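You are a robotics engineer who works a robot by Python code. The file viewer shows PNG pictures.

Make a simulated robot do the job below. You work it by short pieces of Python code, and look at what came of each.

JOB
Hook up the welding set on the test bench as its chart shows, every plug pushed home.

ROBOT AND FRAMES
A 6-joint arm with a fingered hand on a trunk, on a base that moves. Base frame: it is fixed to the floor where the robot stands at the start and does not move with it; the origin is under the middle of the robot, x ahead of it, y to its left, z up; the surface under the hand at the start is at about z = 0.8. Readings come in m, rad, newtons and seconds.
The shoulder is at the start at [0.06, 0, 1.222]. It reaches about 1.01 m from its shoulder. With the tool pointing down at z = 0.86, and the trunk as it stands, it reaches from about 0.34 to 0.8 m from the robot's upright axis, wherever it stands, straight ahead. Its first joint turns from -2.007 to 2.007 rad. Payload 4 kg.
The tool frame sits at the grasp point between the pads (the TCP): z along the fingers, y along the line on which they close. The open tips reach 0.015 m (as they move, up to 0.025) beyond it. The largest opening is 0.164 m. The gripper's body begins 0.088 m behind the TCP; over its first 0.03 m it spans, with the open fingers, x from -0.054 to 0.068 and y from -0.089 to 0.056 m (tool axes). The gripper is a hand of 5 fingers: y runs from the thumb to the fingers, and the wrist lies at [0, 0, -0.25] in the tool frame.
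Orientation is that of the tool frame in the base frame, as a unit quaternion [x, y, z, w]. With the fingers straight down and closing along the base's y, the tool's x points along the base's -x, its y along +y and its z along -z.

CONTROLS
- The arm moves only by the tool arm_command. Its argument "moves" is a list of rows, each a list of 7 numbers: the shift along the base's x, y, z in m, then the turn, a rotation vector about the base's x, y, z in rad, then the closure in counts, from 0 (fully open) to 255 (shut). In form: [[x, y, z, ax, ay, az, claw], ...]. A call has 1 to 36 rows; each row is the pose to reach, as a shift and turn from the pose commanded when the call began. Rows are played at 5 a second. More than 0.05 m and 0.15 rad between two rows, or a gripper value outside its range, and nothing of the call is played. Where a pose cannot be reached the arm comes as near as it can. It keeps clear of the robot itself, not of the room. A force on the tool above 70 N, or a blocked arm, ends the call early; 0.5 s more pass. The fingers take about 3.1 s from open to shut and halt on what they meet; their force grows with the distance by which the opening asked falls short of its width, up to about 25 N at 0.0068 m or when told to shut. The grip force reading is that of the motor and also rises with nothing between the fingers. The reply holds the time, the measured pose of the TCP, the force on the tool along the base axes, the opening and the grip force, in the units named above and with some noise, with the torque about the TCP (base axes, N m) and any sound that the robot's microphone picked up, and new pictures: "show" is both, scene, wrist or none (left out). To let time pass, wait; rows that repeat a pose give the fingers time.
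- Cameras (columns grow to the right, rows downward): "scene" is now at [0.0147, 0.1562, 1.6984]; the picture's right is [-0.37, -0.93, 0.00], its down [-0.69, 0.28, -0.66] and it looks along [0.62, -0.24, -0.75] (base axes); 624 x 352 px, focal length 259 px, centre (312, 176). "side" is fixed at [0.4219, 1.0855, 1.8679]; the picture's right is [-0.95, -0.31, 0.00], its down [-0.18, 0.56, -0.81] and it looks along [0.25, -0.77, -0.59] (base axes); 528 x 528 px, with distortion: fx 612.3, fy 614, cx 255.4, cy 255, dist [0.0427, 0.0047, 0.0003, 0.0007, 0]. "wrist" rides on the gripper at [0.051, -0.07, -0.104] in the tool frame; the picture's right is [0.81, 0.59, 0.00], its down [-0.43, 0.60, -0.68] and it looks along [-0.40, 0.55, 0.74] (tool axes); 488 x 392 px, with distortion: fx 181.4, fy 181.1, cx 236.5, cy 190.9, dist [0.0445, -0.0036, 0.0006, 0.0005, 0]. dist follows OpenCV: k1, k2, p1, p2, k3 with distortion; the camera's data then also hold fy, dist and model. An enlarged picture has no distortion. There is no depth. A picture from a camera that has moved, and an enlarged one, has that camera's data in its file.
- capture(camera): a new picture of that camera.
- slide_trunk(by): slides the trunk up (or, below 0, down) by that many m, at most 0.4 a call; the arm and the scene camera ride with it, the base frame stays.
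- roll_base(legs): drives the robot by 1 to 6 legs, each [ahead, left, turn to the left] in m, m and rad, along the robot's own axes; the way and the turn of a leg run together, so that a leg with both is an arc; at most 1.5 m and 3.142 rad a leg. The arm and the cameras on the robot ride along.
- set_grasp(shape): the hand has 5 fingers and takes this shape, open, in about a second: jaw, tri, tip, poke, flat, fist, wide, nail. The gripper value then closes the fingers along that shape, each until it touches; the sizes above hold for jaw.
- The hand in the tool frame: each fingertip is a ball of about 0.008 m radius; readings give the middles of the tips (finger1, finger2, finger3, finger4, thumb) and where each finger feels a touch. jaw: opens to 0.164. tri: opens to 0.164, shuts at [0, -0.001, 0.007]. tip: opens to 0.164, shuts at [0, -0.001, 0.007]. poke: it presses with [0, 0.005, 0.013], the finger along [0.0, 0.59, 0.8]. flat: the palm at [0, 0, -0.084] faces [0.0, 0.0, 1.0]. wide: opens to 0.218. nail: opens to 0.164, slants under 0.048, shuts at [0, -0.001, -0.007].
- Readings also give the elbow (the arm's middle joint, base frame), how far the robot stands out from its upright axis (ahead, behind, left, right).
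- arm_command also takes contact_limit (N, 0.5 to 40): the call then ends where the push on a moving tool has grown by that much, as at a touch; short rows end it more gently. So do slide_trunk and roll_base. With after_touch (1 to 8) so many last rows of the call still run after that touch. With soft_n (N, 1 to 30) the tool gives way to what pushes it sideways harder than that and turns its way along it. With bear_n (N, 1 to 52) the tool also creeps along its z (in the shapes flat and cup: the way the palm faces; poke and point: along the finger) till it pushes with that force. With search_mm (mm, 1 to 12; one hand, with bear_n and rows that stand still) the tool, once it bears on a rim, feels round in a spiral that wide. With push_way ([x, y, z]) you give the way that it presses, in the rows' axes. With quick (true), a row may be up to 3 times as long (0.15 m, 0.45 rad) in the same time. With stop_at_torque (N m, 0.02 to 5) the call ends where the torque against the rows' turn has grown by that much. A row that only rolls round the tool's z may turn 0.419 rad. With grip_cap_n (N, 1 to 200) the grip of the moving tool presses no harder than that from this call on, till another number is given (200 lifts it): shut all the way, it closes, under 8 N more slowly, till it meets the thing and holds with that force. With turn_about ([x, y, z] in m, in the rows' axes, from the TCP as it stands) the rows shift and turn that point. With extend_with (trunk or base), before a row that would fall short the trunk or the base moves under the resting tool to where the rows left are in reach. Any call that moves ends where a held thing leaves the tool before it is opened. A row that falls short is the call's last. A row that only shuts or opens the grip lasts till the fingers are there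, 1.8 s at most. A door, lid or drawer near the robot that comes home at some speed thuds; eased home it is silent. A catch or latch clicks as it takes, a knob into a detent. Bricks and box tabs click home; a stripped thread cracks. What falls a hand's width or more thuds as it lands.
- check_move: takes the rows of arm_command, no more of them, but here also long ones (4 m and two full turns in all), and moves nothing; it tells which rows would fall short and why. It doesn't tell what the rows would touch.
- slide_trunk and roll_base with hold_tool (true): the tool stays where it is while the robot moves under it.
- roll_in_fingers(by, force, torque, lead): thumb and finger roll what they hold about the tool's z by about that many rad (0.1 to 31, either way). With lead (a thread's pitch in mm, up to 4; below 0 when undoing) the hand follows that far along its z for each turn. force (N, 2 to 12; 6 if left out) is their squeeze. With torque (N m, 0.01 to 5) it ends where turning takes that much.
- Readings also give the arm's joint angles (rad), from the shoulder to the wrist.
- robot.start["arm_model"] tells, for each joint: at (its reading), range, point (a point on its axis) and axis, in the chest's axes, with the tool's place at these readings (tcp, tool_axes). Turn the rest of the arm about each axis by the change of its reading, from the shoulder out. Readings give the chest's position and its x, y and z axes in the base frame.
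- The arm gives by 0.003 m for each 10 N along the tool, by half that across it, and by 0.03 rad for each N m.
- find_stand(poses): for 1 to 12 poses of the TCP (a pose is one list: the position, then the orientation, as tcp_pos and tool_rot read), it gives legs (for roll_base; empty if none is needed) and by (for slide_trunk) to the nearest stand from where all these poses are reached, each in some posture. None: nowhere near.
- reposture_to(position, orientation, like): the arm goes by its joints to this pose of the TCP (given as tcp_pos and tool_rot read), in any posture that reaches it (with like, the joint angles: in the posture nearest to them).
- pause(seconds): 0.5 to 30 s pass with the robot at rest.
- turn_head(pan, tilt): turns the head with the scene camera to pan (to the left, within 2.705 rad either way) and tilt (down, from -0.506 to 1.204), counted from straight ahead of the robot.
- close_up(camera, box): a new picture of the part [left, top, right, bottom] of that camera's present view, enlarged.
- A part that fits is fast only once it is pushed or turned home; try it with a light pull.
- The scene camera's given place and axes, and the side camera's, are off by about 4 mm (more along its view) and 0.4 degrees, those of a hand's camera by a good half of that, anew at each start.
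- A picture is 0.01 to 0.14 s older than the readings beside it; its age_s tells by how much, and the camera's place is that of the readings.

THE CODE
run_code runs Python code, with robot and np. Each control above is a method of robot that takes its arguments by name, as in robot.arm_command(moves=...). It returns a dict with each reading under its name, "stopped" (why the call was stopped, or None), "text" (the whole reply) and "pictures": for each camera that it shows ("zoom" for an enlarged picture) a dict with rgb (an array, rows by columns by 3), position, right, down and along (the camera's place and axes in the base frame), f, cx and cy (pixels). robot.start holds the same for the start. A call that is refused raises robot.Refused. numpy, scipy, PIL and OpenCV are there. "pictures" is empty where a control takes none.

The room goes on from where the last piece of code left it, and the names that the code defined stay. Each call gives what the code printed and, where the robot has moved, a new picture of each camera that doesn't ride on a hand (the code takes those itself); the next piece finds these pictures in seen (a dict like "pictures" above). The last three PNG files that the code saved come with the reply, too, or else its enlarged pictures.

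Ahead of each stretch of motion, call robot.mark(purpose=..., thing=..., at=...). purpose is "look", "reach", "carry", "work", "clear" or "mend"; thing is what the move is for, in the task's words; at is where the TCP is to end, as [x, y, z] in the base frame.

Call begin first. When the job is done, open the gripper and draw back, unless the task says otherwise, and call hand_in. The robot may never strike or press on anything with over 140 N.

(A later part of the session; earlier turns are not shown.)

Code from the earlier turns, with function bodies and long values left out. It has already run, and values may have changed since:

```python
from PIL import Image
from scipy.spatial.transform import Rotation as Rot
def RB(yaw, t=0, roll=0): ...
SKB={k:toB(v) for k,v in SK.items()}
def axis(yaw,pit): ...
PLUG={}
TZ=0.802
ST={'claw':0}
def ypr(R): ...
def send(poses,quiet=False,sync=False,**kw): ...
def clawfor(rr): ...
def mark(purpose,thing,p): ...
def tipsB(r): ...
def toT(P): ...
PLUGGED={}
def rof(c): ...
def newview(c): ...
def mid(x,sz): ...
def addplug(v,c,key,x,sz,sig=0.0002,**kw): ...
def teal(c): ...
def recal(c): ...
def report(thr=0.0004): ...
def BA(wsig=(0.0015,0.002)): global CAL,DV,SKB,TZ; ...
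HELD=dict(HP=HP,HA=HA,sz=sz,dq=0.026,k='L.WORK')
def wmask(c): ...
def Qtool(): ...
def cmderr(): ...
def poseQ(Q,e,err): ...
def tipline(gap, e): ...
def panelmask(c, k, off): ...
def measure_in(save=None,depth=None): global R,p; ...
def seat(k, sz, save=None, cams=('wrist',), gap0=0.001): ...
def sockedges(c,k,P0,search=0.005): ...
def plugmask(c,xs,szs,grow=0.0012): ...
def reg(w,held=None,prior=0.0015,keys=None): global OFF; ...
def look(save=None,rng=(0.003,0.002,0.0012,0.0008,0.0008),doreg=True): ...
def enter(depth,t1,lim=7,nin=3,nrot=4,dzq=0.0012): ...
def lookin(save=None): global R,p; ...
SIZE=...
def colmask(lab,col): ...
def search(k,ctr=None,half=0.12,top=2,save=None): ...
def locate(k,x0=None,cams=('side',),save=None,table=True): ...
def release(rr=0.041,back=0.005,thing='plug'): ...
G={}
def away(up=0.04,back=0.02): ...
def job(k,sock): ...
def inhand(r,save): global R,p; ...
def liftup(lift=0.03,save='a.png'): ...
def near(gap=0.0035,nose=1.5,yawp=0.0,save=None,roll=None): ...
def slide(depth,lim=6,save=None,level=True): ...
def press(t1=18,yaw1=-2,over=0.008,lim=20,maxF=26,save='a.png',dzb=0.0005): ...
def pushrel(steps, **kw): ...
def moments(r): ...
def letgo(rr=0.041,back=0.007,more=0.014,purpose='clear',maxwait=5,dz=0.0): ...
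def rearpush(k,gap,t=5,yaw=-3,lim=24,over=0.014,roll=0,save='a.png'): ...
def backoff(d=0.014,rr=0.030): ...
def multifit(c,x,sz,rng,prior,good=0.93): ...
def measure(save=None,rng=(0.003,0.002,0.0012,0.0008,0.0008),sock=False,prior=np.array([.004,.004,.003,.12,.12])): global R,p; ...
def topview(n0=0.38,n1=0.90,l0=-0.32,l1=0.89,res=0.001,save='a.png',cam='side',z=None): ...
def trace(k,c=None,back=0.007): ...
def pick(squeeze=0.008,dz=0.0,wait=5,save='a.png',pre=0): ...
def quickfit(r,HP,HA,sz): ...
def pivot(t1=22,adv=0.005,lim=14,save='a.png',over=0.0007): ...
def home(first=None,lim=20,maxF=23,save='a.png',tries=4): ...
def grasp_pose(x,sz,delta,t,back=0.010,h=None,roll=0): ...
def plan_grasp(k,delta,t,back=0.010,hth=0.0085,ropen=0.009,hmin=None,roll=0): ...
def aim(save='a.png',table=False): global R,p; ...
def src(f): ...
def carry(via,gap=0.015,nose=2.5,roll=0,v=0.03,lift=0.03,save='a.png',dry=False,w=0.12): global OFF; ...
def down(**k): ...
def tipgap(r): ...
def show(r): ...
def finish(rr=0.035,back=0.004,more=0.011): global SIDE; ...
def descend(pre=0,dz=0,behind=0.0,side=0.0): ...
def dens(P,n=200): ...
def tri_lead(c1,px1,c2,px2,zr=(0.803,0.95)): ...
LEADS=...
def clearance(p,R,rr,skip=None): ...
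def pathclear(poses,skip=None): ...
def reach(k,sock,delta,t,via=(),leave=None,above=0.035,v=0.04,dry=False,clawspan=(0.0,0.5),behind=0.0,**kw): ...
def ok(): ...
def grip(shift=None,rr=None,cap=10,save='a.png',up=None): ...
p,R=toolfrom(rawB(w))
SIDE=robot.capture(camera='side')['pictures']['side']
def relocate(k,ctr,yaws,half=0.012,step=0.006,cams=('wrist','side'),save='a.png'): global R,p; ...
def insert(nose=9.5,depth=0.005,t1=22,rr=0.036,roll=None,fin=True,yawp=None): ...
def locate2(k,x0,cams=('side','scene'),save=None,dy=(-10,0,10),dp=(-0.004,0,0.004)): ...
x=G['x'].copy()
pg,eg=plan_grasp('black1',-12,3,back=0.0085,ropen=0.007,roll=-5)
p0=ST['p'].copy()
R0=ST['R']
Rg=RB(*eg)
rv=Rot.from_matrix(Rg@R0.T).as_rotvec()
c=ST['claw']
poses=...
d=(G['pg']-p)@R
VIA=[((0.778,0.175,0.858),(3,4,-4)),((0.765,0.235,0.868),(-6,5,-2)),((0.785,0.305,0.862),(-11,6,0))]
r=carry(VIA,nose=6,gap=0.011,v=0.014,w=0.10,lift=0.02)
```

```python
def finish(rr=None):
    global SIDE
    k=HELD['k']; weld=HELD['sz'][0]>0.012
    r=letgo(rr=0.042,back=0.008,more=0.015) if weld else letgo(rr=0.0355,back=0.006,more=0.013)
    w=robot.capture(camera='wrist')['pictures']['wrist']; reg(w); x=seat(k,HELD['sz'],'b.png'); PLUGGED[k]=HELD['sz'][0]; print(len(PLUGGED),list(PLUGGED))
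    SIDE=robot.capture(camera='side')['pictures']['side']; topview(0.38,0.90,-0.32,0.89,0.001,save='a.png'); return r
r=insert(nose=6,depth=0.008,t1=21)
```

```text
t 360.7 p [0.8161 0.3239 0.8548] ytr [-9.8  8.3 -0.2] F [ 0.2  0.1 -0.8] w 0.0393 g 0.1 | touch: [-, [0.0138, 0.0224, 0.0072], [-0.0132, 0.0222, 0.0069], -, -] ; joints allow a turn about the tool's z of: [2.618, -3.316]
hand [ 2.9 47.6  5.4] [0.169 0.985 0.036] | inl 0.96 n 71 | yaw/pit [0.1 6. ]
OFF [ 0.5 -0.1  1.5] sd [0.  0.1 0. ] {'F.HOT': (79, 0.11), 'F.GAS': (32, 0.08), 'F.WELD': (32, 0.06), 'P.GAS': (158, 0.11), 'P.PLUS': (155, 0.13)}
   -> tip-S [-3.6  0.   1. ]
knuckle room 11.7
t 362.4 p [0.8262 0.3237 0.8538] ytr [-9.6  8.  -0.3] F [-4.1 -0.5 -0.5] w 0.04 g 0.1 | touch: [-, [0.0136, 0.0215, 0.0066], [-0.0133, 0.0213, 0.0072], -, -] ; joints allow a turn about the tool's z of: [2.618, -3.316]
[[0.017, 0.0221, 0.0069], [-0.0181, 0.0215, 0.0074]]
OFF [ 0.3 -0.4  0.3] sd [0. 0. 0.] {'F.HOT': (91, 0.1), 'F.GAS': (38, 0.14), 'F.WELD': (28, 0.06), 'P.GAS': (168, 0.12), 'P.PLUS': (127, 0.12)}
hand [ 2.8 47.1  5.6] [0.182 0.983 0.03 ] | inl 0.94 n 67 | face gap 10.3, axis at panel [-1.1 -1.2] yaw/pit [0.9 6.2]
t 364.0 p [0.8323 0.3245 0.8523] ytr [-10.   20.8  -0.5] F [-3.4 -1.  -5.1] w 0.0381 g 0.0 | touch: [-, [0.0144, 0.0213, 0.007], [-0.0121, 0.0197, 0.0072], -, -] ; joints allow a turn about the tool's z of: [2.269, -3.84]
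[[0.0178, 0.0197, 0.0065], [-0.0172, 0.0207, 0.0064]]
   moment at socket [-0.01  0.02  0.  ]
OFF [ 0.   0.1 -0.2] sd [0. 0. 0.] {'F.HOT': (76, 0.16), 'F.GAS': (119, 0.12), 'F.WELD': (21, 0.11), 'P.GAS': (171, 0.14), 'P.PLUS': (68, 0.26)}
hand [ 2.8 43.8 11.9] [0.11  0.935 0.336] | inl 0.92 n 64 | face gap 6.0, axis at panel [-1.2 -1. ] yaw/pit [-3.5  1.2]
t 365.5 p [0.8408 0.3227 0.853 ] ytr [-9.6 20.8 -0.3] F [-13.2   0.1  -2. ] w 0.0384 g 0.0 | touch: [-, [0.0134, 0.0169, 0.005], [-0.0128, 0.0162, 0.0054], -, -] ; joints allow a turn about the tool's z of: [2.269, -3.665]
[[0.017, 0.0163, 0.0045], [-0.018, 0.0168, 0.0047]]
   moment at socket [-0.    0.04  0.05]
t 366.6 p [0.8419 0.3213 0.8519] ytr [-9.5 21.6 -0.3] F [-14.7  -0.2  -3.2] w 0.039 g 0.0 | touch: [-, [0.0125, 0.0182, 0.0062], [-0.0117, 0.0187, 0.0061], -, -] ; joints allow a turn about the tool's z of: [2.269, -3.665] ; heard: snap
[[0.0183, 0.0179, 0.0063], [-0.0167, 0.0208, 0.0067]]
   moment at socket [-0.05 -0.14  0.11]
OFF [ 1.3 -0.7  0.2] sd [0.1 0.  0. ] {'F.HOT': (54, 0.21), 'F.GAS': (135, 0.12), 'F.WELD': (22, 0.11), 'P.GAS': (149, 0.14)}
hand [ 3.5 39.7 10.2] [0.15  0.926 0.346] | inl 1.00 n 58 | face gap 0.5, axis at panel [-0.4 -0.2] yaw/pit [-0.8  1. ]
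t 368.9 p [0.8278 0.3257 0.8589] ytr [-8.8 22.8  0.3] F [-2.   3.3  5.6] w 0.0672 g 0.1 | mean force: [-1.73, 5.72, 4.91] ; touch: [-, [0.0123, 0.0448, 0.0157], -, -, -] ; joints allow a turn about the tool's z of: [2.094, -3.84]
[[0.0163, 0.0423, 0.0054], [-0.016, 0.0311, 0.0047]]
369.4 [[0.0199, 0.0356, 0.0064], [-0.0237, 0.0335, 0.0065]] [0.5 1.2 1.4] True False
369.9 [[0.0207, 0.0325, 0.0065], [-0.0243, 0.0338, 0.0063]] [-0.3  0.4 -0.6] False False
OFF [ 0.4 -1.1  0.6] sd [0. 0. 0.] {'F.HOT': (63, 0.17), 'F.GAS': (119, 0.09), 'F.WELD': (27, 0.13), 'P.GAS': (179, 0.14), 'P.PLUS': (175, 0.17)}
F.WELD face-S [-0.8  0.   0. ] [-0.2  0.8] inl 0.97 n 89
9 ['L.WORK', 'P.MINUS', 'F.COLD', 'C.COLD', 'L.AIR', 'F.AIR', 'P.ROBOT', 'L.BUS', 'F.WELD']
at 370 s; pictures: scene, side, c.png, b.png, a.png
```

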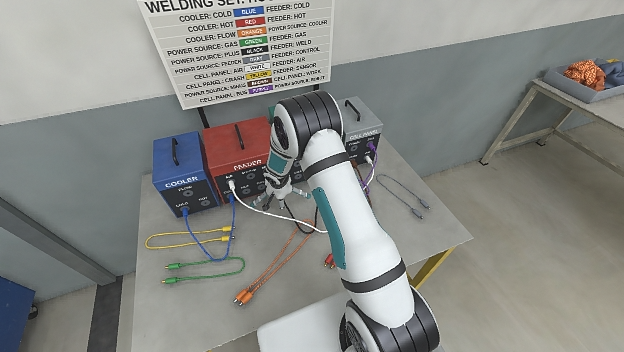

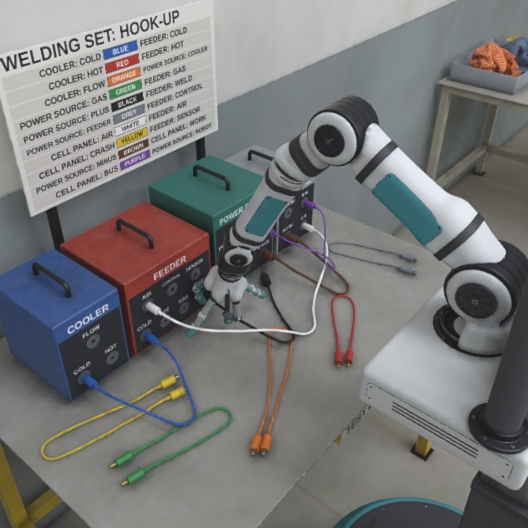

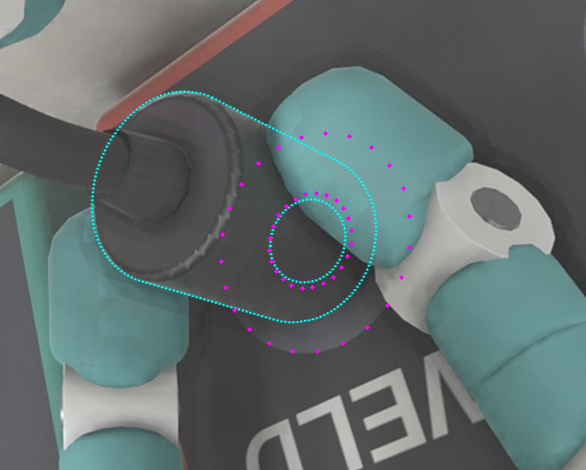

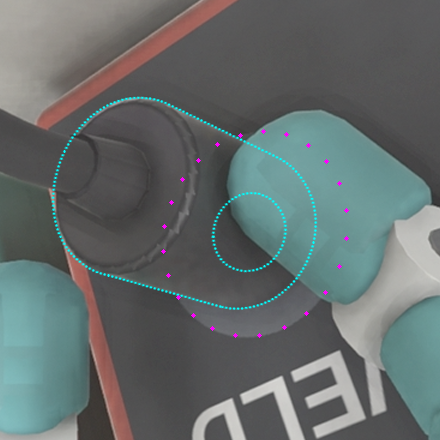

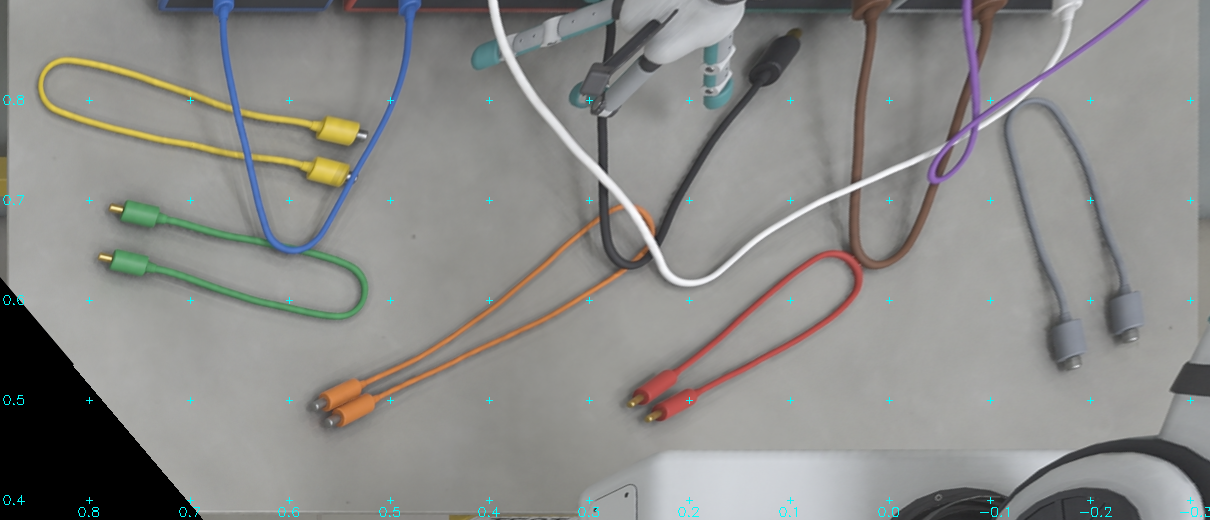

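```python
im=locate2('black2',[0.85,0.103,-40],cams=('side',),save='b.png'); tr=trace('black2'); x,sz=PLUG['black2']
for dl in(11,-11):
    pg,eg=plan_grasp('black2',dl,3,back=0.0085,ropen=0.007); print(pathclear([(pg,RB(*eg),clawfor(G['ro']))]))
a=axis(x[3],0); u=np.array([-a[1],a[0],0]); Q=x[:3]-a*0.028
for dd in(37,47):
    P=Q-a*dd/1000+u*tr[dd]/1000; P[2]=TZ+0.0085; yl=np.degrees(x[3])-np.degrees(np.arctan((tr[dd+10]-tr[dd-10])/20)); e=(yl+19,0,0); Rg=RB(*e); pl=P-Rg@np.array([0,0.0146,0.0063])
    print(dd,P,yl,pathclear([(pl,Rg,clawfor(0.028))]))
for sh in(0.03,0.04):
    PLUG['black2']=(np.r_[x[:3]-a*sh,x[3:]],sz); pg,eg=plan_grasp('black2',11,3,back=0.0085,ropen=0.007); print(pathclear([(pg,RB(*eg),clawfor(G['ro']))]))
PLUG['black2']=(x,sz)
```

```text
black2 [0.8472 0.1131 0.8154] [-36.7  -0.3] inl 0.94 n 127
lead offset (left +) behind Q: {22: -0.6, 32: -0.9, 42: -0.5, 52: -0.3, 62: -0.3, 72: -0.6, 82: -0.8}
grasp [0.8013 0.1408 0.8194] [-25.7   3.    0. ] h 12.0 rc 33.4 thumb at -12.9
{'table': (-1, 0), 'unit': (10, 0), 'plugs': (1, 0), 'white': (15, 0), 'brown': (-2, 0), 'purple': (16, 0)}
grasp [0.8076 0.1491 0.8194] [-47.7   3.    0. ] h 12.0 rc 33.4 thumb at 12.9
{'table': (-1, 0), 'unit': (4, 0), 'plugs': (10, 0), 'white': (14, 0), 'brown': (5, 0), 'purple': (24, 0)}
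37 [0.7946 0.1514 0.811 ] -37.86012039147529 {'table': (-1, 0), 'unit': (37, 0), 'plugs': (26, 0), 'white': (9, 0), 'brown': (4, 0), 'purple': (32, 0)}
47 [0.7868 0.1576 0.811 ] -38.14645373746484 {'table': (-1, 0), 'plugs': (35, 0), 'white': (4, 0), 'brown': (11, 0)}
grasp [0.7773 0.1587 0.8194] [-25.7   3.    0. ] h 12.0 rc 33.4 thumb at -12.9
{'table': (-1, 0), 'unit': (34, 0), 'plugs': (26, 0), 'white': (0, 0), 'brown': (17, 0)}
grasp [0.7693 0.1647 0.8194] [-25.7   3.    0. ] h 12.0 rc 33.4 thumb at -12.9
{'table': (-1, 0), 'plugs': (35, 0), 'white': (-5, 0), 'brown': (24, 0)}
at 370 s; pictures: b.png
```

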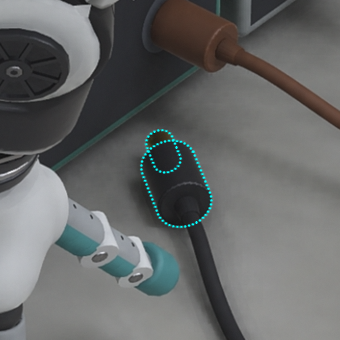

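```python
import io,contextlib
for dl in(12,-12):
  for roll in(0,-4,-7):
    for t in(3,4):
      with contextlib.redirect_stdout(io.StringIO()): pg,eg=plan_grasp('black2',dl,t,back=0.0075,ropen=0.006,roll=roll)
      Rg=RB(*eg); c=clawfor(G['ro']); ps=[(pg+[0,0,h]-a*b,Rg,c) for h,b in((0.035,0.015),(0.024,0.012),(0.012,0.010),(0.005,0.007),(0,0))]
      print(dl,roll,t,pathclear(ps))
for dl in(11,-11):
    S=SKB['P.PLUS']; e=(dl,21,0); Rg=RB(*e); pp=S-[0.026,0,0]-Rg@np.array([0,0.02,0.006]); print(dl,pathclear([(pp,Rg,clawfor(0.03)),(pp-[0.018,0,0],Rg,clawfor(0.042))]))
```

```text
12 0 3 {'table': (-1, 4), 'unit': (12, 4), 'plugs': (2, 4), 'white': (10, 2), 'brown': (-3, 4), 'purple': (17, 4)}
12 0 4 {'table': (-1, 4), 'unit': (13, 4), 'plugs': (2, 4), 'white': (10, 2), 'brown': (-3, 4), 'purple': (18, 4)}
12 -4 3 {'table': (-1, 4), 'unit': (10, 4), 'plugs': (5, 4), 'white': (13, 3), 'brown': (4, 4), 'purple': (23, 4)}
12 -4 4 {'table': (-1, 4), 'unit': (11, 4), 'plugs': (5, 4), 'white': (13, 3), 'brown': (4, 4), 'purple': (24, 0)}
12 -7 3 {'table': (-1, 4), 'unit': (9, 4), 'plugs': (7, 4), 'white': (16, 3), 'brown': (8, 4), 'purple': (26, 0)}
12 -7 4 {'table': (-1, 4), 'unit': (10, 4), 'plugs': (8, 4), 'white': (16, 3), 'brown': (9, 4), 'purple': (26, 0)}
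-12 0 3 {'table': (-1, 4), 'unit': (5, 4), 'plugs': (12, 4), 'white': (12, 3), 'brown': (7, 4), 'purple': (26, 4)}
-12 0 4 {'table': (-1, 4), 'unit': (5, 4), 'plugs': (13, 4), 'white': (12, 3), 'brown': (8, 4), 'purple': (27, 0)}
-12 -4 3 {'table': (-1, 4), 'unit': (2, 4), 'plugs': (12, 4), 'white': (17, 3), 'brown': (9, 4), 'purple': (27, 0)}
-12 -4 4 {'table': (-1, 4), 'unit': (3, 4), 'plugs': (13, 4), 'white': (17, 3), 'brown': (10, 4), 'purple': (28, 0)}
-12 -7 3 {'table': (-1, 4), 'unit': (0, 4), 'plugs': (12, 4), 'white': (21, 4), 'brown': (11, 4), 'purple': (28, 0)}
-12 -7 4 {'table': (-1, 4), 'unit': (1, 4), 'plugs': (13, 4), 'white': (20, 4), 'brown': (12, 4), 'purple': (28, 0)}
11 {'table': (23, 1), 'unit': (0, 0), 'plugs': (12, 0), 'brown': (23, 0), 'purple': (4, 0)}
-11 {'table': (23, 1), 'unit': (0, 0), 'plugs': (22, 1), 'brown': (8, 0), 'purple': (24, 0)}
at 370 s; pictures: none, as the robot has not moved
```

```python
LV=[(ST['p']+[-0.004,-0.002,0.02],tuple(ypr(ST['R']))),(ST['p']+[-0.02,-0.02,0.04],(-11,17,0))]
VIA=[((0.79,0.21,0.888),(-20,7,-4))]
kw=dict(via=VIA,leave=LV,back=0.0075,ropen=0.006,roll=-6,v=0.03,behind=0.015,clawspan=(0.4,0.8))
reach('black2','P.PLUS',12.5,3.3,dry=True,**kw)
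r=reach('black2','P.PLUS',12.5,3.3,**kw)
```

```text
grasp [0.8003 0.1412 0.8195] [-24.2   3.3  -6. ] h 12.3 rc 33.5 thumb at -14.4
10 {'table': (34, 7), 'unit': (22, 7), 'plugs': (21, 0), 'white': (29, 0), 'brown': (25, 7), 'purple': (25, 7)} at grasp {'table': (-1, 0), 'unit': (10, 0), 'plugs': (7, 0), 'white': (17, 0), 'brown': (8, 0), 'purple': (27, 0)}
grasp [0.8003 0.1412 0.8195] [-24.2   3.3  -6. ] h 12.3 rc 33.5 thumb at -14.4
10 {'table': (34, 7), 'unit': (22, 7), 'plugs': (21, 0), 'white': (29, 0), 'brown': (25, 7), 'purple': (25, 7)} at grasp {'table': (-1, 0), 'unit': (10, 0), 'plugs': (7, 0), 'white': (17, 0), 'brown': (8, 0), 'purple': (27, 0)}
t 372.4 p [0.7874 0.1504 0.854 ] ytr [-24.    3.4  -6.2] F [ 0.7 -0.1  0.1] w 0.0632 g 0.0 | joints allow a turn about the tool's z of: [2.618, -3.316]
[[0.0229, 0.0316, 0.0059], [-0.0226, 0.0321, 0.0064]]
aim black2 d [ 2.1 -1.5 -2.2] [ 0.2 -0.1] inl 0.97 n 111 track [-0.1  0.9 -1.8] [ 0.1  0.1 -0.2]
at 372 s; pictures: scene, side, a.png
```

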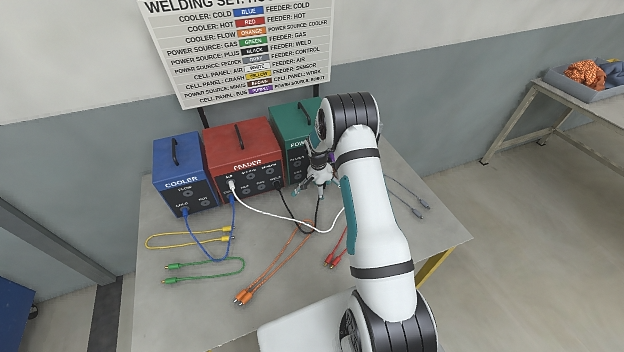

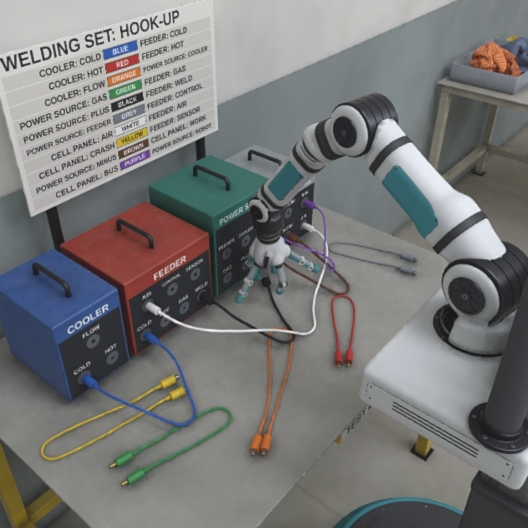

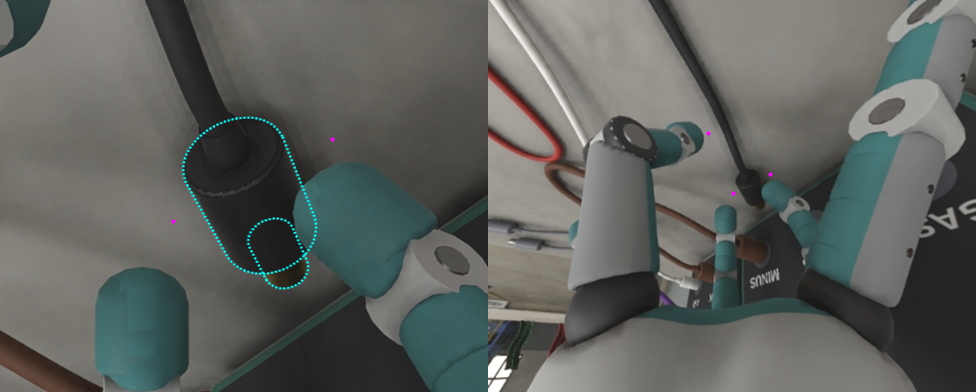

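```python
G['pg']=G['pg']-[0.001,-0.0007,-0.0008]
r=down(dz=-0.0003,behind=0.009)
```

```text
t 374.8 p [0.8003 0.1398 0.819 ] ytr [-24.    3.4  -6.2] F [ 0.4 -0.8  0.1] w 0.0631 g 0.1 | joints allow a turn about the tool's z of: [2.618, -3.316]
[[0.0229, 0.0316, 0.0059], [-0.0226, 0.0321, 0.0064]]
aim black2 d [ 2.1 -1.  -2. ] [ 0.  -0.7] inl 0.95 n 114 track [ 0.9 -0.  -2.5] [-0.1  0.2 -0.3]
corr tool [ 0.4  0.  -1.2] yaw err -0.2 face [-5.7 53.9  7.5]
at 375 s; pictures: scene, side, a.png
```

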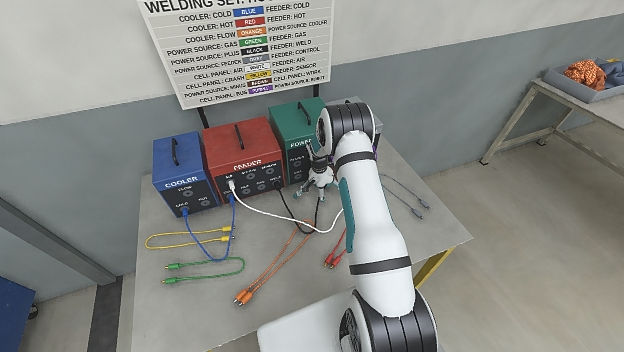

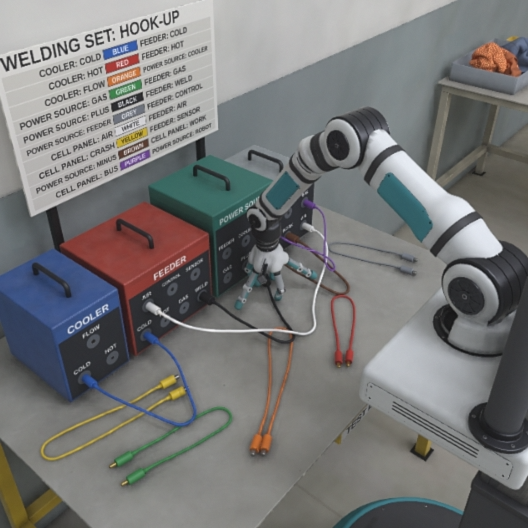

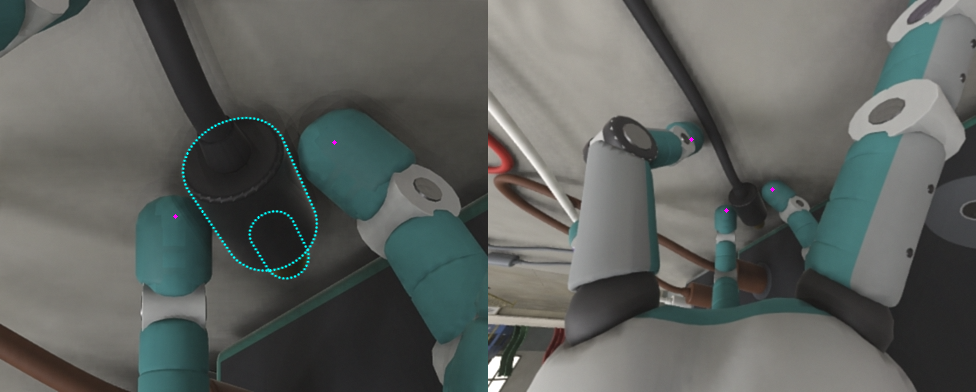

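```python
r=grip(cap=11,up=-0.0003)
VIA=[((0.785,0.152,0.848),(-14,5,-5)),((0.788,0.148,0.857),(4,8,-2))]
carry(VIA,nose=6,gap=0.011,v=0.012,w=0.09,lift=0,dry=True)
```

```text
376.5 g 0.1 w 0.0394 gap 39.3 [[111.2, -35.7, -10.5], [19.0, 23.1, 7.1], [-20.3, 21.4, 7.0], [0.4, -29.6, 7.3]] [0, 1, 1, 0, 0] [-0.6 -0.6 -0.2]
   377.4 g 0.2 w 0.0404 gap 38.9 [[112.9, -35.8, -11.0], [19.0, 24.1, 8.1], [-19.9, 24.6, 6.6], [-0.3, -27.9, 5.8]] [0, 1, 1, 0, 0] [0.2 0.7 2.3]
   377.9 g 0.0 w 0.0388 gap 37.4 [[112.9, -35.8, -11.0], [18.4, 24.0, 7.1], [-19.0, 23.4, 6.8], [-0.6, -27.1, 7.1]] [0, 1, 1, 0, 0] [ 0.7 -0.3  0.7]
   378.4 g 0.0 w 0.04 gap 36.6 [[112.9, -35.8, -11.0], [18.4, 24.0, 7.1], [-18.2, 22.9, 6.9], [-0.2, -26.9, 6.4]] [0, 1, 1, 0, 0] [ 1.4 -0.3  0.7]
hand [-5.4 48.9  8.1] [-0.189  0.978  0.09 ] | inl 0.95 n 78 | yaw/pit [-35.1  -0.5]
dq 26.0 Q [-0.5 23.4  5.8]
axis below tips -1.2 tips from rear [ 6.  11.9]
11 end [0.8064 0.1415 0.8535] [10.9 11.4  0. ] {'table': (26, 0), 'unit': (24, 7), 'plugs': (21, 7), 'white': (28, 0), 'brown': (28, 7), 'purple': (3, 7)}
at 378 s; pictures: scene, side, a.png
```

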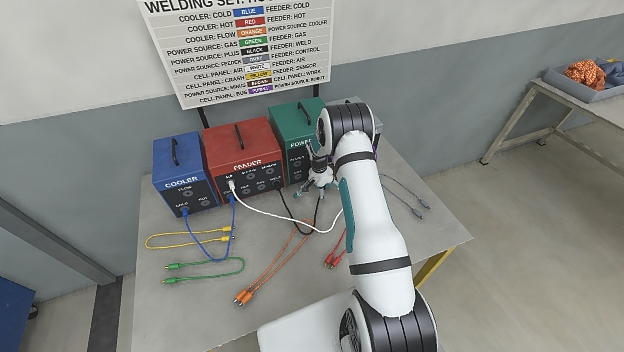

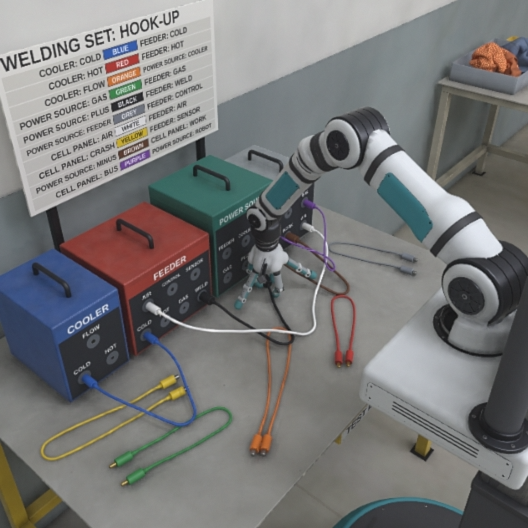

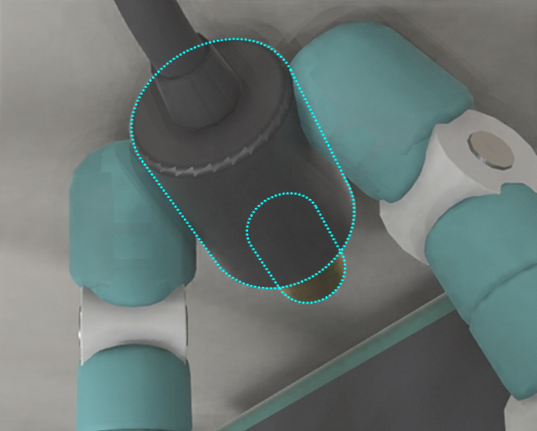

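```python
r=carry(VIA,nose=6,gap=0.011,v=0.012,w=0.09,lift=0)
```

```text
11 end [0.8064 0.1415 0.8535] [10.9 11.4  0. ] {'table': (26, 0), 'unit': (24, 7), 'plugs': (21, 7), 'white': (28, 0), 'brown': (28, 7), 'purple': (3, 7)}
t 381.1 p [0.8072 0.1404 0.8521] ytr [11.1 11.6 -0.2] F [ 0.8  1.2 -0.8] w 0.0399 g 0.1 | touch: [-, [0.0128, 0.0218, 0.0071], [-0.0137, 0.0227, 0.007], -, -] ; joints allow a turn about the tool's z of: [3.665, -2.269]
[[0.0181, 0.0221, 0.0069], [-0.0181, 0.0222, 0.0072]]
hand [-4.1 47.5  7.3] [-0.15   0.985  0.081] | inl 0.96 n 73 | yaw/pit [2.3 7. ]
OFF [-0.6 -0.5 -0.9] sd [0.1 0.  0. ] {'P.FEEDER': (114, 0.11), 'P.GAS': (20, 0.08), 'P.PLUS': (93, 0.09), 'P.MINUS': (53, 0.15)}
   -> tip-S [-12.4   0.5   0.1]
dq 25.7
at 383 s; pictures: scene, side, a.png
```

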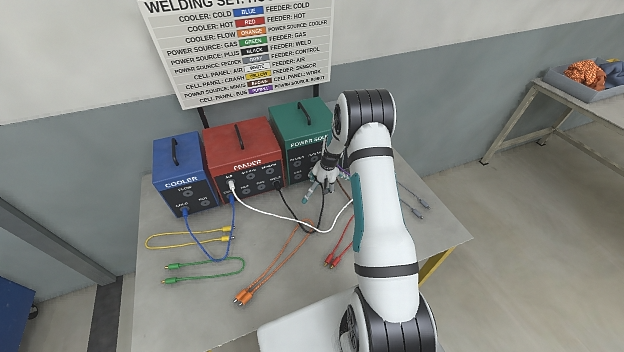

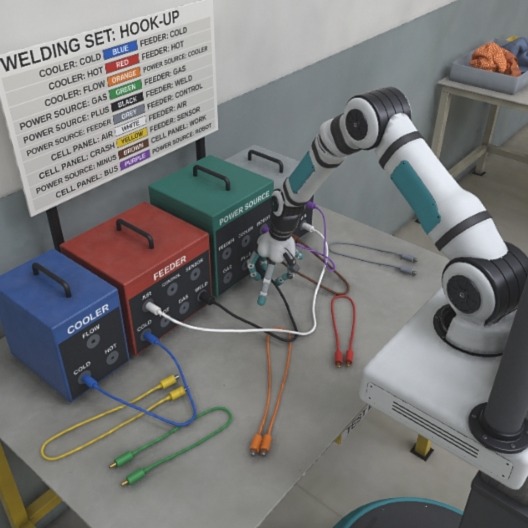

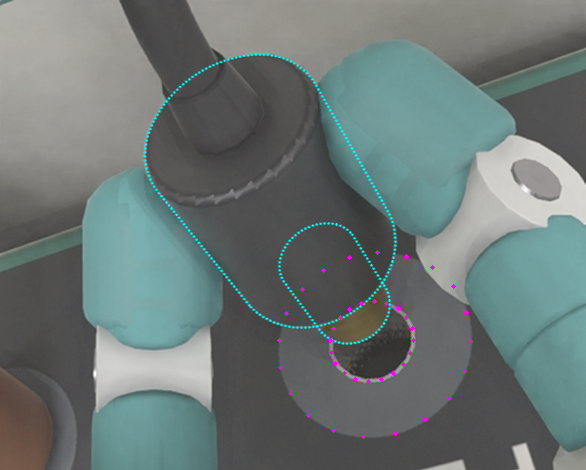

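```python
r=insert(nose=5,depth=0.008,t1=22)
```

```text
t 384.2 p [0.8158 0.1434 0.8552] ytr [ 8.1  9.7 -0. ] F [ 0.4 -0.2 -0.1] w 0.0379 g 0.0 | touch: [-, [0.0128, 0.0225, 0.0071], [-0.0123, 0.0224, 0.0074], -, -] ; joints allow a turn about the tool's z of: [3.491, -2.443]
hand [-4.5 48.2  7.4] [-0.146  0.988  0.059] | inl 0.95 n 77 | yaw/pit [-0.3  6.3]
OFF [ 0.1  0.5 -0.6] sd [0.1 0.  0. ] {'P.FEEDER': (128, 0.07), 'P.GAS': (23, 0.12), 'P.PLUS': (43, 0.09), 'P.MINUS': (51, 0.11)}
   -> tip-S [-2.7 -0.2  0.6]
knuckle room 14.6
t 385.9 p [0.8249 0.1434 0.8541] ytr [ 8.1  9.6 -0. ] F [-3.3 -0.6 -0.9] w 0.0389 g 0.0 | touch: [-, [0.0136, 0.0221, 0.0071], [-0.0128, 0.0219, 0.0054], -, -] ; joints allow a turn about the tool's z of: [3.491, -2.443]
[[0.0194, 0.0229, 0.007], [-0.0169, 0.0216, 0.0056]]
OFF [-1.2  0.1 -0.1] sd [0.2 0.1 0.1] {'P.GAS': (27, 0.09), 'P.PLUS': (40, 0.04), 'P.MINUS': (53, 0.05)}
hand [-5.3 47.7  7.5] [-0.17   0.985  0.042] | inl 0.99 n 71 | face gap 10.4, axis at panel [-0.6 -1.2] yaw/pit [-1.7  7. ]
t 387.8 p [0.831  0.1444 0.8507] ytr [ 8.5 22.  -0. ] F [-3.5  1.4 -3.3] w 0.0397 g 0.1 | touch: [-, [0.0121, 0.02, 0.006], [-0.014, 0.02, 0.0058], -, -] ; joints allow a turn about the tool's z of: [4.014, -1.92]
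[[0.0155, 0.0194, 0.0053], [-0.0191, 0.0189, 0.0061]]
   moment at socket [ 0.01 -0.01 -0.01]
OFF [0.3 0.3 0.8] sd [0.1 0.  0. ] {'P.FEEDER': (88, 0.06), 'P.GAS': (80, 0.08), 'P.PLUS': (31, 0.07), 'P.MINUS': (44, 0.08)}
hand [-6.2 43.9 12.4] [-0.158  0.941  0.299] | inl 0.93 n 59 | face gap 7.0, axis at panel [-1.1 -0.9] yaw/pit [-0.7  4.4]
t 389.5 p [0.8381 0.1427 0.8537] ytr [ 8.5 21.9 -0. ] F [-13.1   0.5  -2.7] w 0.0397 g 0.1 | touch: [-, [0.0132, 0.0175, 0.005], [-0.0133, 0.0184, 0.0047], -, -] ; joints allow a turn about the tool's z of: [4.014, -1.92]
[[0.0184, 0.0175, 0.005], [-0.0181, 0.017, 0.0053]]
   moment at socket [ 0.02 -0.01 -0.02]
t 390.6 p [0.8418 0.1439 0.8534] ytr [ 8.4 22.4  0.1] F [-13.4   0.7  -1.2] w 0.039 g 0.1 | touch: [-, [0.0128, 0.0191, 0.0062], [-0.0129, 0.0192, 0.0057], -, -] ; joints allow a turn about the tool's z of: [4.014, -1.92] ; heard: snap
[[0.0174, 0.0206, 0.0066], [-0.0184, 0.0187, 0.0062]]
   moment at socket [-0.06  0.04 -0.07]
OFF [ 0.6  0.1 -0.2] sd [0.1 0.  0. ] {'P.FEEDER': (97, 0.06), 'P.COOLER': (50, 0.12), 'P.GAS': (100, 0.08), 'P.PLUS': (27, 0.04), 'P.MINUS': (51, 0.11)}
hand [-4.1 40.2 12. ] [-0.154  0.916  0.371] | inl 0.94 n 62 | face gap -0.2, axis at panel [-0.1 -0.1] yaw/pit [-0.4  0.3]
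t 393.0 p [0.823  0.1418 0.8553] ytr [ 8.3 22.9 -0.1] F [-0.5 -0.4 -0.4] w 0.0666 g 0.1 | mean force: [-1.9, 0.14, 4.62] ; joints allow a turn about the tool's z of: [4.189, -1.745]
[[0.0239, 0.0343, 0.0074], [-0.0216, 0.0339, 0.0066]]
OFF [-0.2  0.1  0.6] sd [0.1 0.  0. ] {'P.FEEDER': (61, 0.09), 'P.COOLER': (83, 0.11), 'P.GAS': (91, 0.06), 'P.PLUS': (36, 0.05), 'P.MINUS': (51, 0.09)}
P.PLUS face-S [-2.1  0.4  0.2] [-1.2 -1. ] inl 0.93 n 88
10 ['L.WORK', 'P.MINUS', 'F.COLD', 'C.COLD', 'L.AIR', 'F.AIR', 'P.ROBOT', 'L.BUS', 'F.WELD', 'P.PLUS']
at 393 s; pictures: scene, side, c.png, b.png, a.png
```

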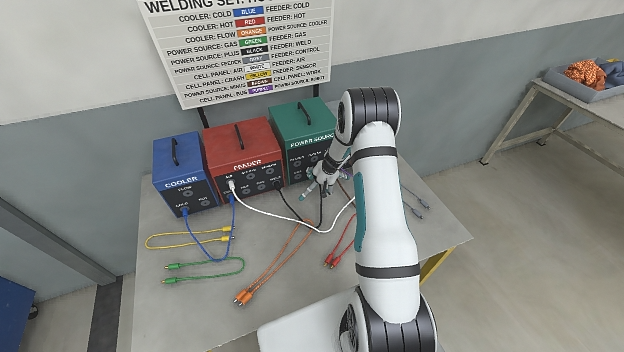

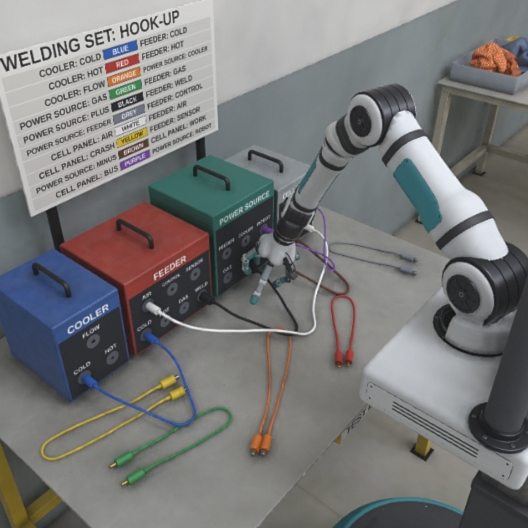

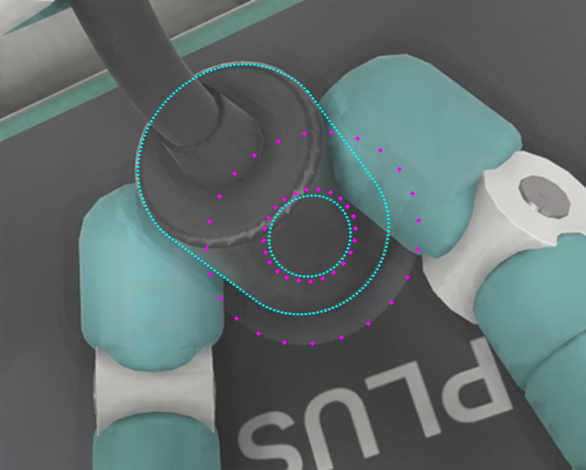

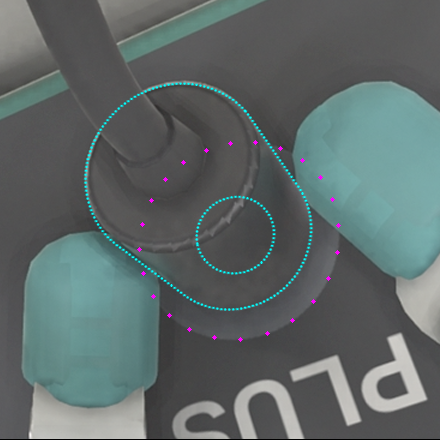

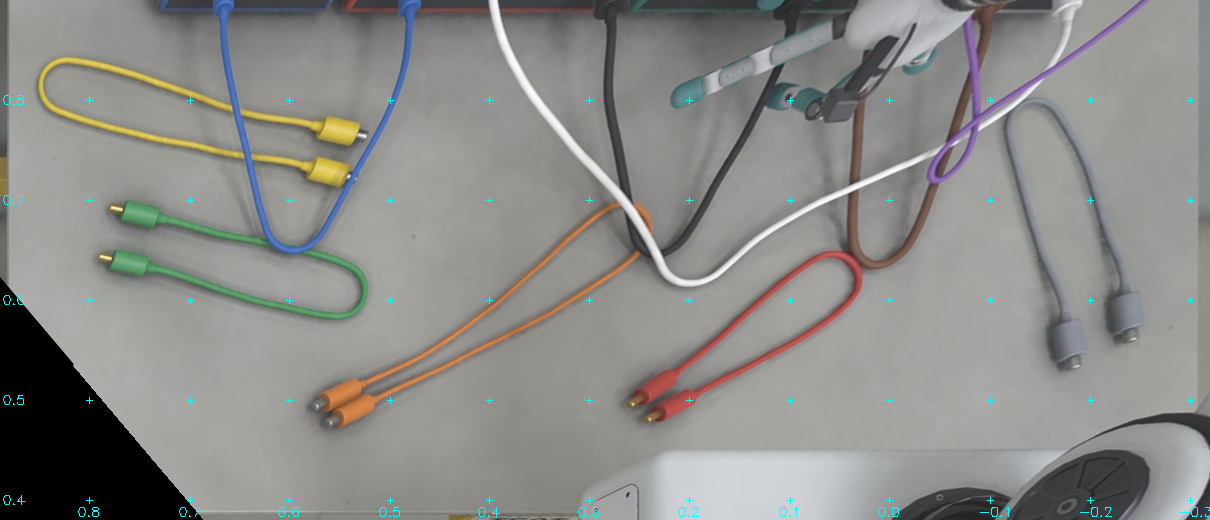

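```python
LEADS['black']=dens([(0.849,0.32,0.857),(0.80,0.316,0.848),(0.73,0.29,0.825),(0.67,0.265,0.812),(0.65,0.24,0.812),(0.67,0.21,0.809),(0.73,0.18,0.82),(0.80,0.15,0.848),(0.849,0.146,0.857)],90)
a=locate2('green1',[0.688,0.770,78],dy=(0,),dp=(0,)); b=locate2('green2',[0.640,0.781,77],dy=(0,),dp=(0,)); Image.fromarray(np.hstack([a,b])).save('a.png'); trace('green1'); trace('green2')
LV=[(ST['p']+[-0.008,0.004,0.018],tuple(ypr(ST['R']))),(ST['p']+[-0.03,0.04,0.05],(6,17,0))]
VIA=[((0.72,0.32,0.965),(20,8,0)),((0.665,0.55,0.95),(62,2,-2)),((0.672,0.70,0.885),(86,0,-5))]
for dl in(12,-12):
    reach('green1','F.GAS',dl,0,via=VIA,leave=LV,back=0.0085,ropen=0.007,roll=-5,hth=0.0098,dry=True)
```

```text
green1 [0.6885 0.7685 0.8114] [77.4 -0. ] inl 0.92 n 271
green2 [0.6397 0.7795 0.8114] [77.4 -0. ] inl 0.92 n 278
lead offset (left +) behind Q: {22: -0.5, 32: -1.1, 42: -1.3, 52: -1.3, 62: -1.5, 72: -1.9, 82: -1.8}
lead offset (left +) behind Q: {22: -0.4, 32: -0.9, 42: -0.8, 52: -0.5, 62: 0.1, 72: 0.7, 82: 1.8}
grasp [0.6819 0.7212 0.8186] [89.4  0.  -5. ] h 9.8 rc 26.6 thumb at -11.4
20 {'table': (34, 17), 'unit': (39, 0), 'plugs': (31, 17), 'blue': (13, 17), 'purple': (14, 0)} at grasp {'table': (-1, 0), 'plugs': (31, 0), 'blue': (-8, 0)}
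grasp [0.6733 0.7234 0.8186] [65.4  0.  -5. ] h 9.8 rc 26.6 thumb at 11.4
22 {'table': (34, 19), 'unit': (39, 0), 'blue': (34, 17), 'purple': (14, 0)} at grasp {'table': (-1, 0), 'blue': (12, 0)}
at 393 s; pictures: scene, side, a.png
```

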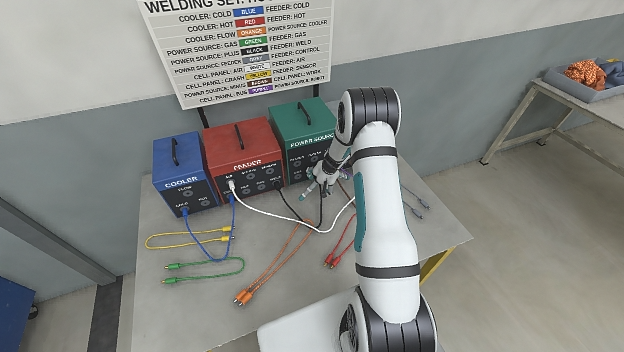

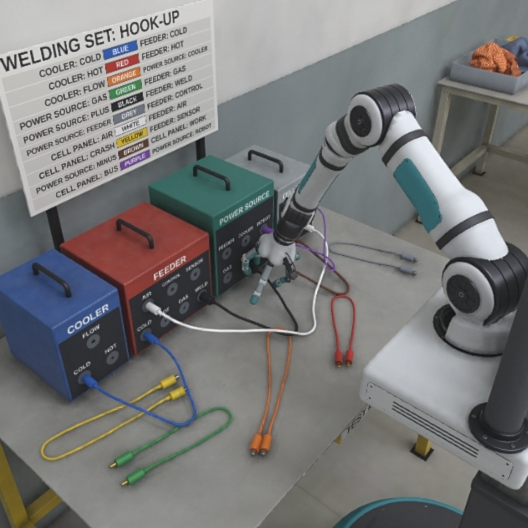

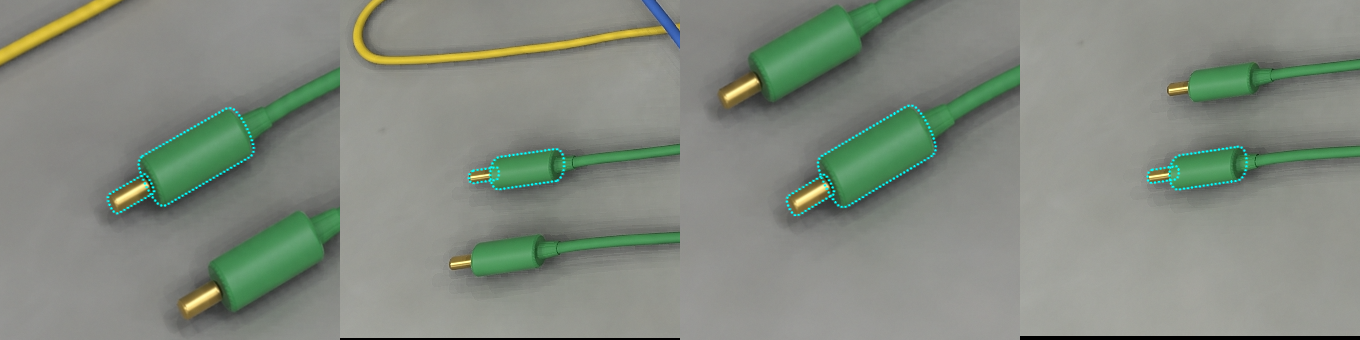

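```python
for dl in(11,-11):
    S=SKB['F.GAS']; e=(dl,21,0); Rg=RB(*e); pp=S-[0.026,0,0]-Rg@np.array([0,0.015,0.006]); print(dl,pathclear([(pp,Rg,clawfor(0.023)),(pp-[0.018,0,0],Rg,clawfor(0.0355))]))
r=reach('green1','F.GAS',13,0,via=VIA,leave=LV,back=0.0085,ropen=0.007,roll=-5,hth=0.0098,clawspan=(0.2,0.7))
for k in('P.PLUS','F.WELD','P.MINUS'): seat(k,SIZE['weld'],'%s.png'%k[2:].lower() if k!='P.MINUS' else None,cams=('side',)); seat(k,SIZE['weld'],None,cams=('scene',))
```

```text
11 {'table': (27, 1), 'unit': (-1, 0), 'plugs': (23, 1), 'white': (-1, 1), 'blue': (22, 0), 'black': (33, 1)}
-11 {'table': (27, 1), 'unit': (-1, 0), 'plugs': (-5, 0), 'white': (4, 1), 'blue': (-7, 0), 'black': (15, 1)}
grasp [0.6823 0.7211 0.8186] [90.4  0.  -5. ] h 9.8 rc 26.7 thumb at -12.4
20 {'table': (34, 17), 'unit': (38, 0), 'plugs': (29, 17), 'blue': (13, 17), 'purple': (14, 0)} at grasp {'table': (-1, 0), 'plugs': (30, 0), 'blue': (-6, 0)}
t 398.3 p [0.6822 0.7195 0.8526] ytr [90.4  0.5 -4.9] F [-0.2  0.9 -0.6] w 0.0508 g 0.0 | joints allow a turn about the tool's z of: [3.665, -2.269]
[[0.0197, 0.0278, 0.0074], [-0.0207, 0.0275, 0.0062]]
aim green1 d [ 0.8  2.3 -1.9] [-0.1 -1.2] inl 1.00 n 92 track [ 1.6 -1.1 -2.9] [0.  0.4 0.1]
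P.PLUS face-S [ 0.2 -0.1  0.1] [-0.9  1.2] inl 0.88 n 41
P.PLUS face-S [ 0.   0.1 -0.7] [-1.1 -0.9] inl 0.99 n 79
F.WELD face-S [ 0.1  0.2 -0.2] [ 0.3 -0.2] inl 0.89 n 37
F.WELD face-S [ 0.1 -0.1 -0.7] [ 0.2 -1.2] inl 0.99 n 74
P.MINUS face-S [-0.1  0.2 -0.2] [0.2 0. ] inl 0.88 n 34
P.MINUS face-S [-0.5 -0.  -0.6] [-0.2 -1.4] inl 0.99 n 92
at 398 s; pictures: scene, side, a.png, plus.png, weld.png
```

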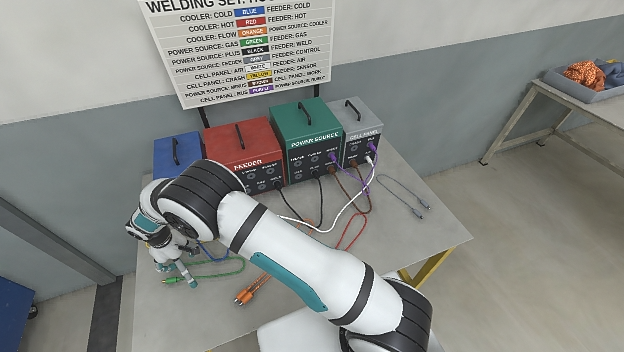

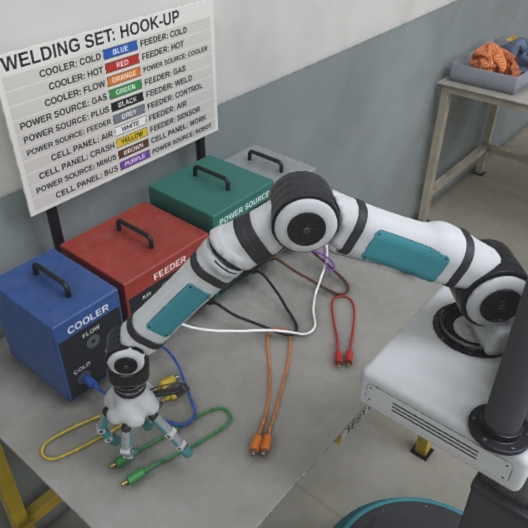

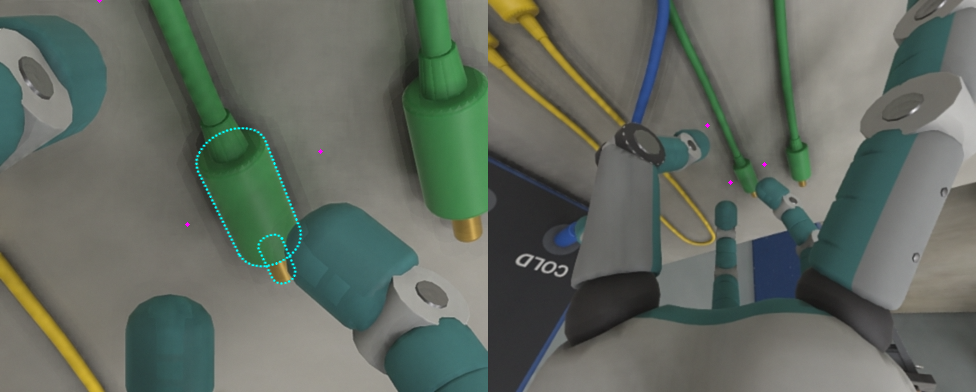

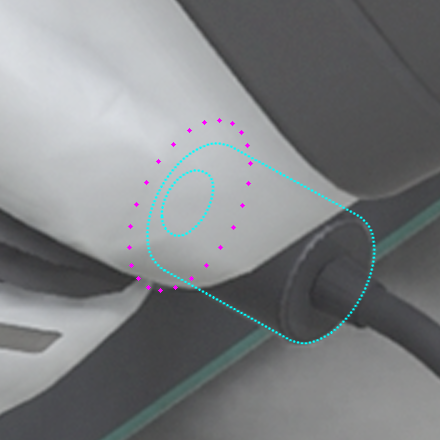

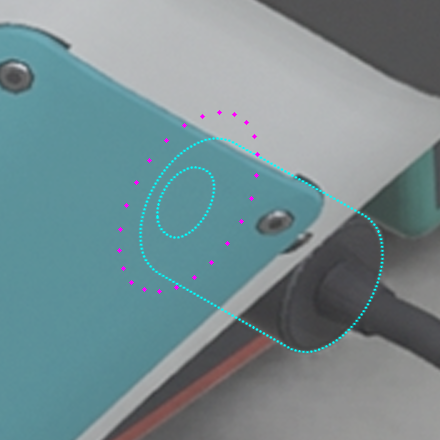

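```python
def take(cap=11,dz=-0.0008,behind=0.0,**k):
    r=down(dz=dz,behind=behind); d=G['d']
    if r['stopped'] and d[2]>0.0025: print('STOP: blocked'); return
    if G['inl']<0.88 or abs(d[0])>0.004 or abs(d[1])>0.006 or abs((G['eg'][0]-ypr(R)[0]+180)%360-180)>3.5: print('STOP: off'); return
    if abs(d[0])>0.0015 or abs(d[1])>0.002:
        PLUG[G['k']]=(G['x'].copy(),PLUG[G['k']][1]); v=R@np.array([d[0],d[1],0]); v[2]=0; p0=ST['p'].copy()
        r=send([(p0+v*0.7,ST['R'],ST['claw']),(p0+v,ST['R'],ST['claw'])],contact_limit=4); aim(None); G['d']=(G['pg']-p)@R; print('corr tool',np.round(G['d']*1000,1))
    return grip(cap=cap,**k)
G['pg']=G['pg']+[0,0,0.0]
r=take(dz=-0.0012)
```

```text
t 400.6 p [0.6825 0.7226 0.8182] ytr [90.6  0.1 -5.4] F [ 1.1 -0.1  2.2] w 0.0508 g 0.1 | touch: [-, [0.0228, 0.0226, 0.0163], -, -, -] ; joints allow a turn about the tool's z of: [3.665, -2.269]
[[0.0197, 0.0278, 0.0074], [-0.0207, 0.0275, 0.0062]]
aim green1 d [-1.1  2.  -0.6] [-0.3 -0.9] inl 0.99 n 96 track [-0.6  0.  -0.2] [ 0.2  0.2 -0.4]
corr tool [ 0.6 -0.7 -1.1] yaw err -0.4 face [-5.5 46.6  7.3]
   401.2 g 3.4 w 0.0306 gap 31.8 [[112.0, -36.3, -10.8], [16.2, 20.6, 8.0], [-15.6, 19.8, 7.0], [-0.4, -22.9, 6.6]] [0, 1, 1, 0, 0] [ 1.  -0.4  3.4]
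   402.2 g 0.0 w 0.0268 gap 30.2 [[100.8, -33.9, -1.1], [15.1, 14.7, 6.5], [-15.0, 13.6, 3.9], [0.0, -13.1, 3.1]] [0, 1, 1, 0, 0] [ 0.2 -0.5  0.2]
   403.2 g 0.0 w 0.0258 gap 30.0 [[112.1, -36.1, -10.2], [15.0, 18.9, 7.8], [-15.0, 18.2, 7.9], [-0.6, -21.5, 7.7]] [0, 1, 1, 0, 0] [-0.1 -1.3  2.3]
   404.0 g 0.1 w 0.0263 gap 27.8 [[112.1, -36.1, -10.2], [15.0, 18.9, 7.8], [-12.8, 18.3, 7.3], [0.5, -20.7, 6.5]] [0, 1, 1, 0, 0] [-0.4  0.6  1.6]
hand [-5.5 42.   7.5] [-0.228  0.973  0.042] | inl 0.96 n 54 | yaw/pit [77.2 -0.9]
dq 24.0 Q [-0.  18.6  6.5]
axis below tips -1.0 tips from rear [ 7.9 13.6]
at 404 s; pictures: scene, side, a.png
```

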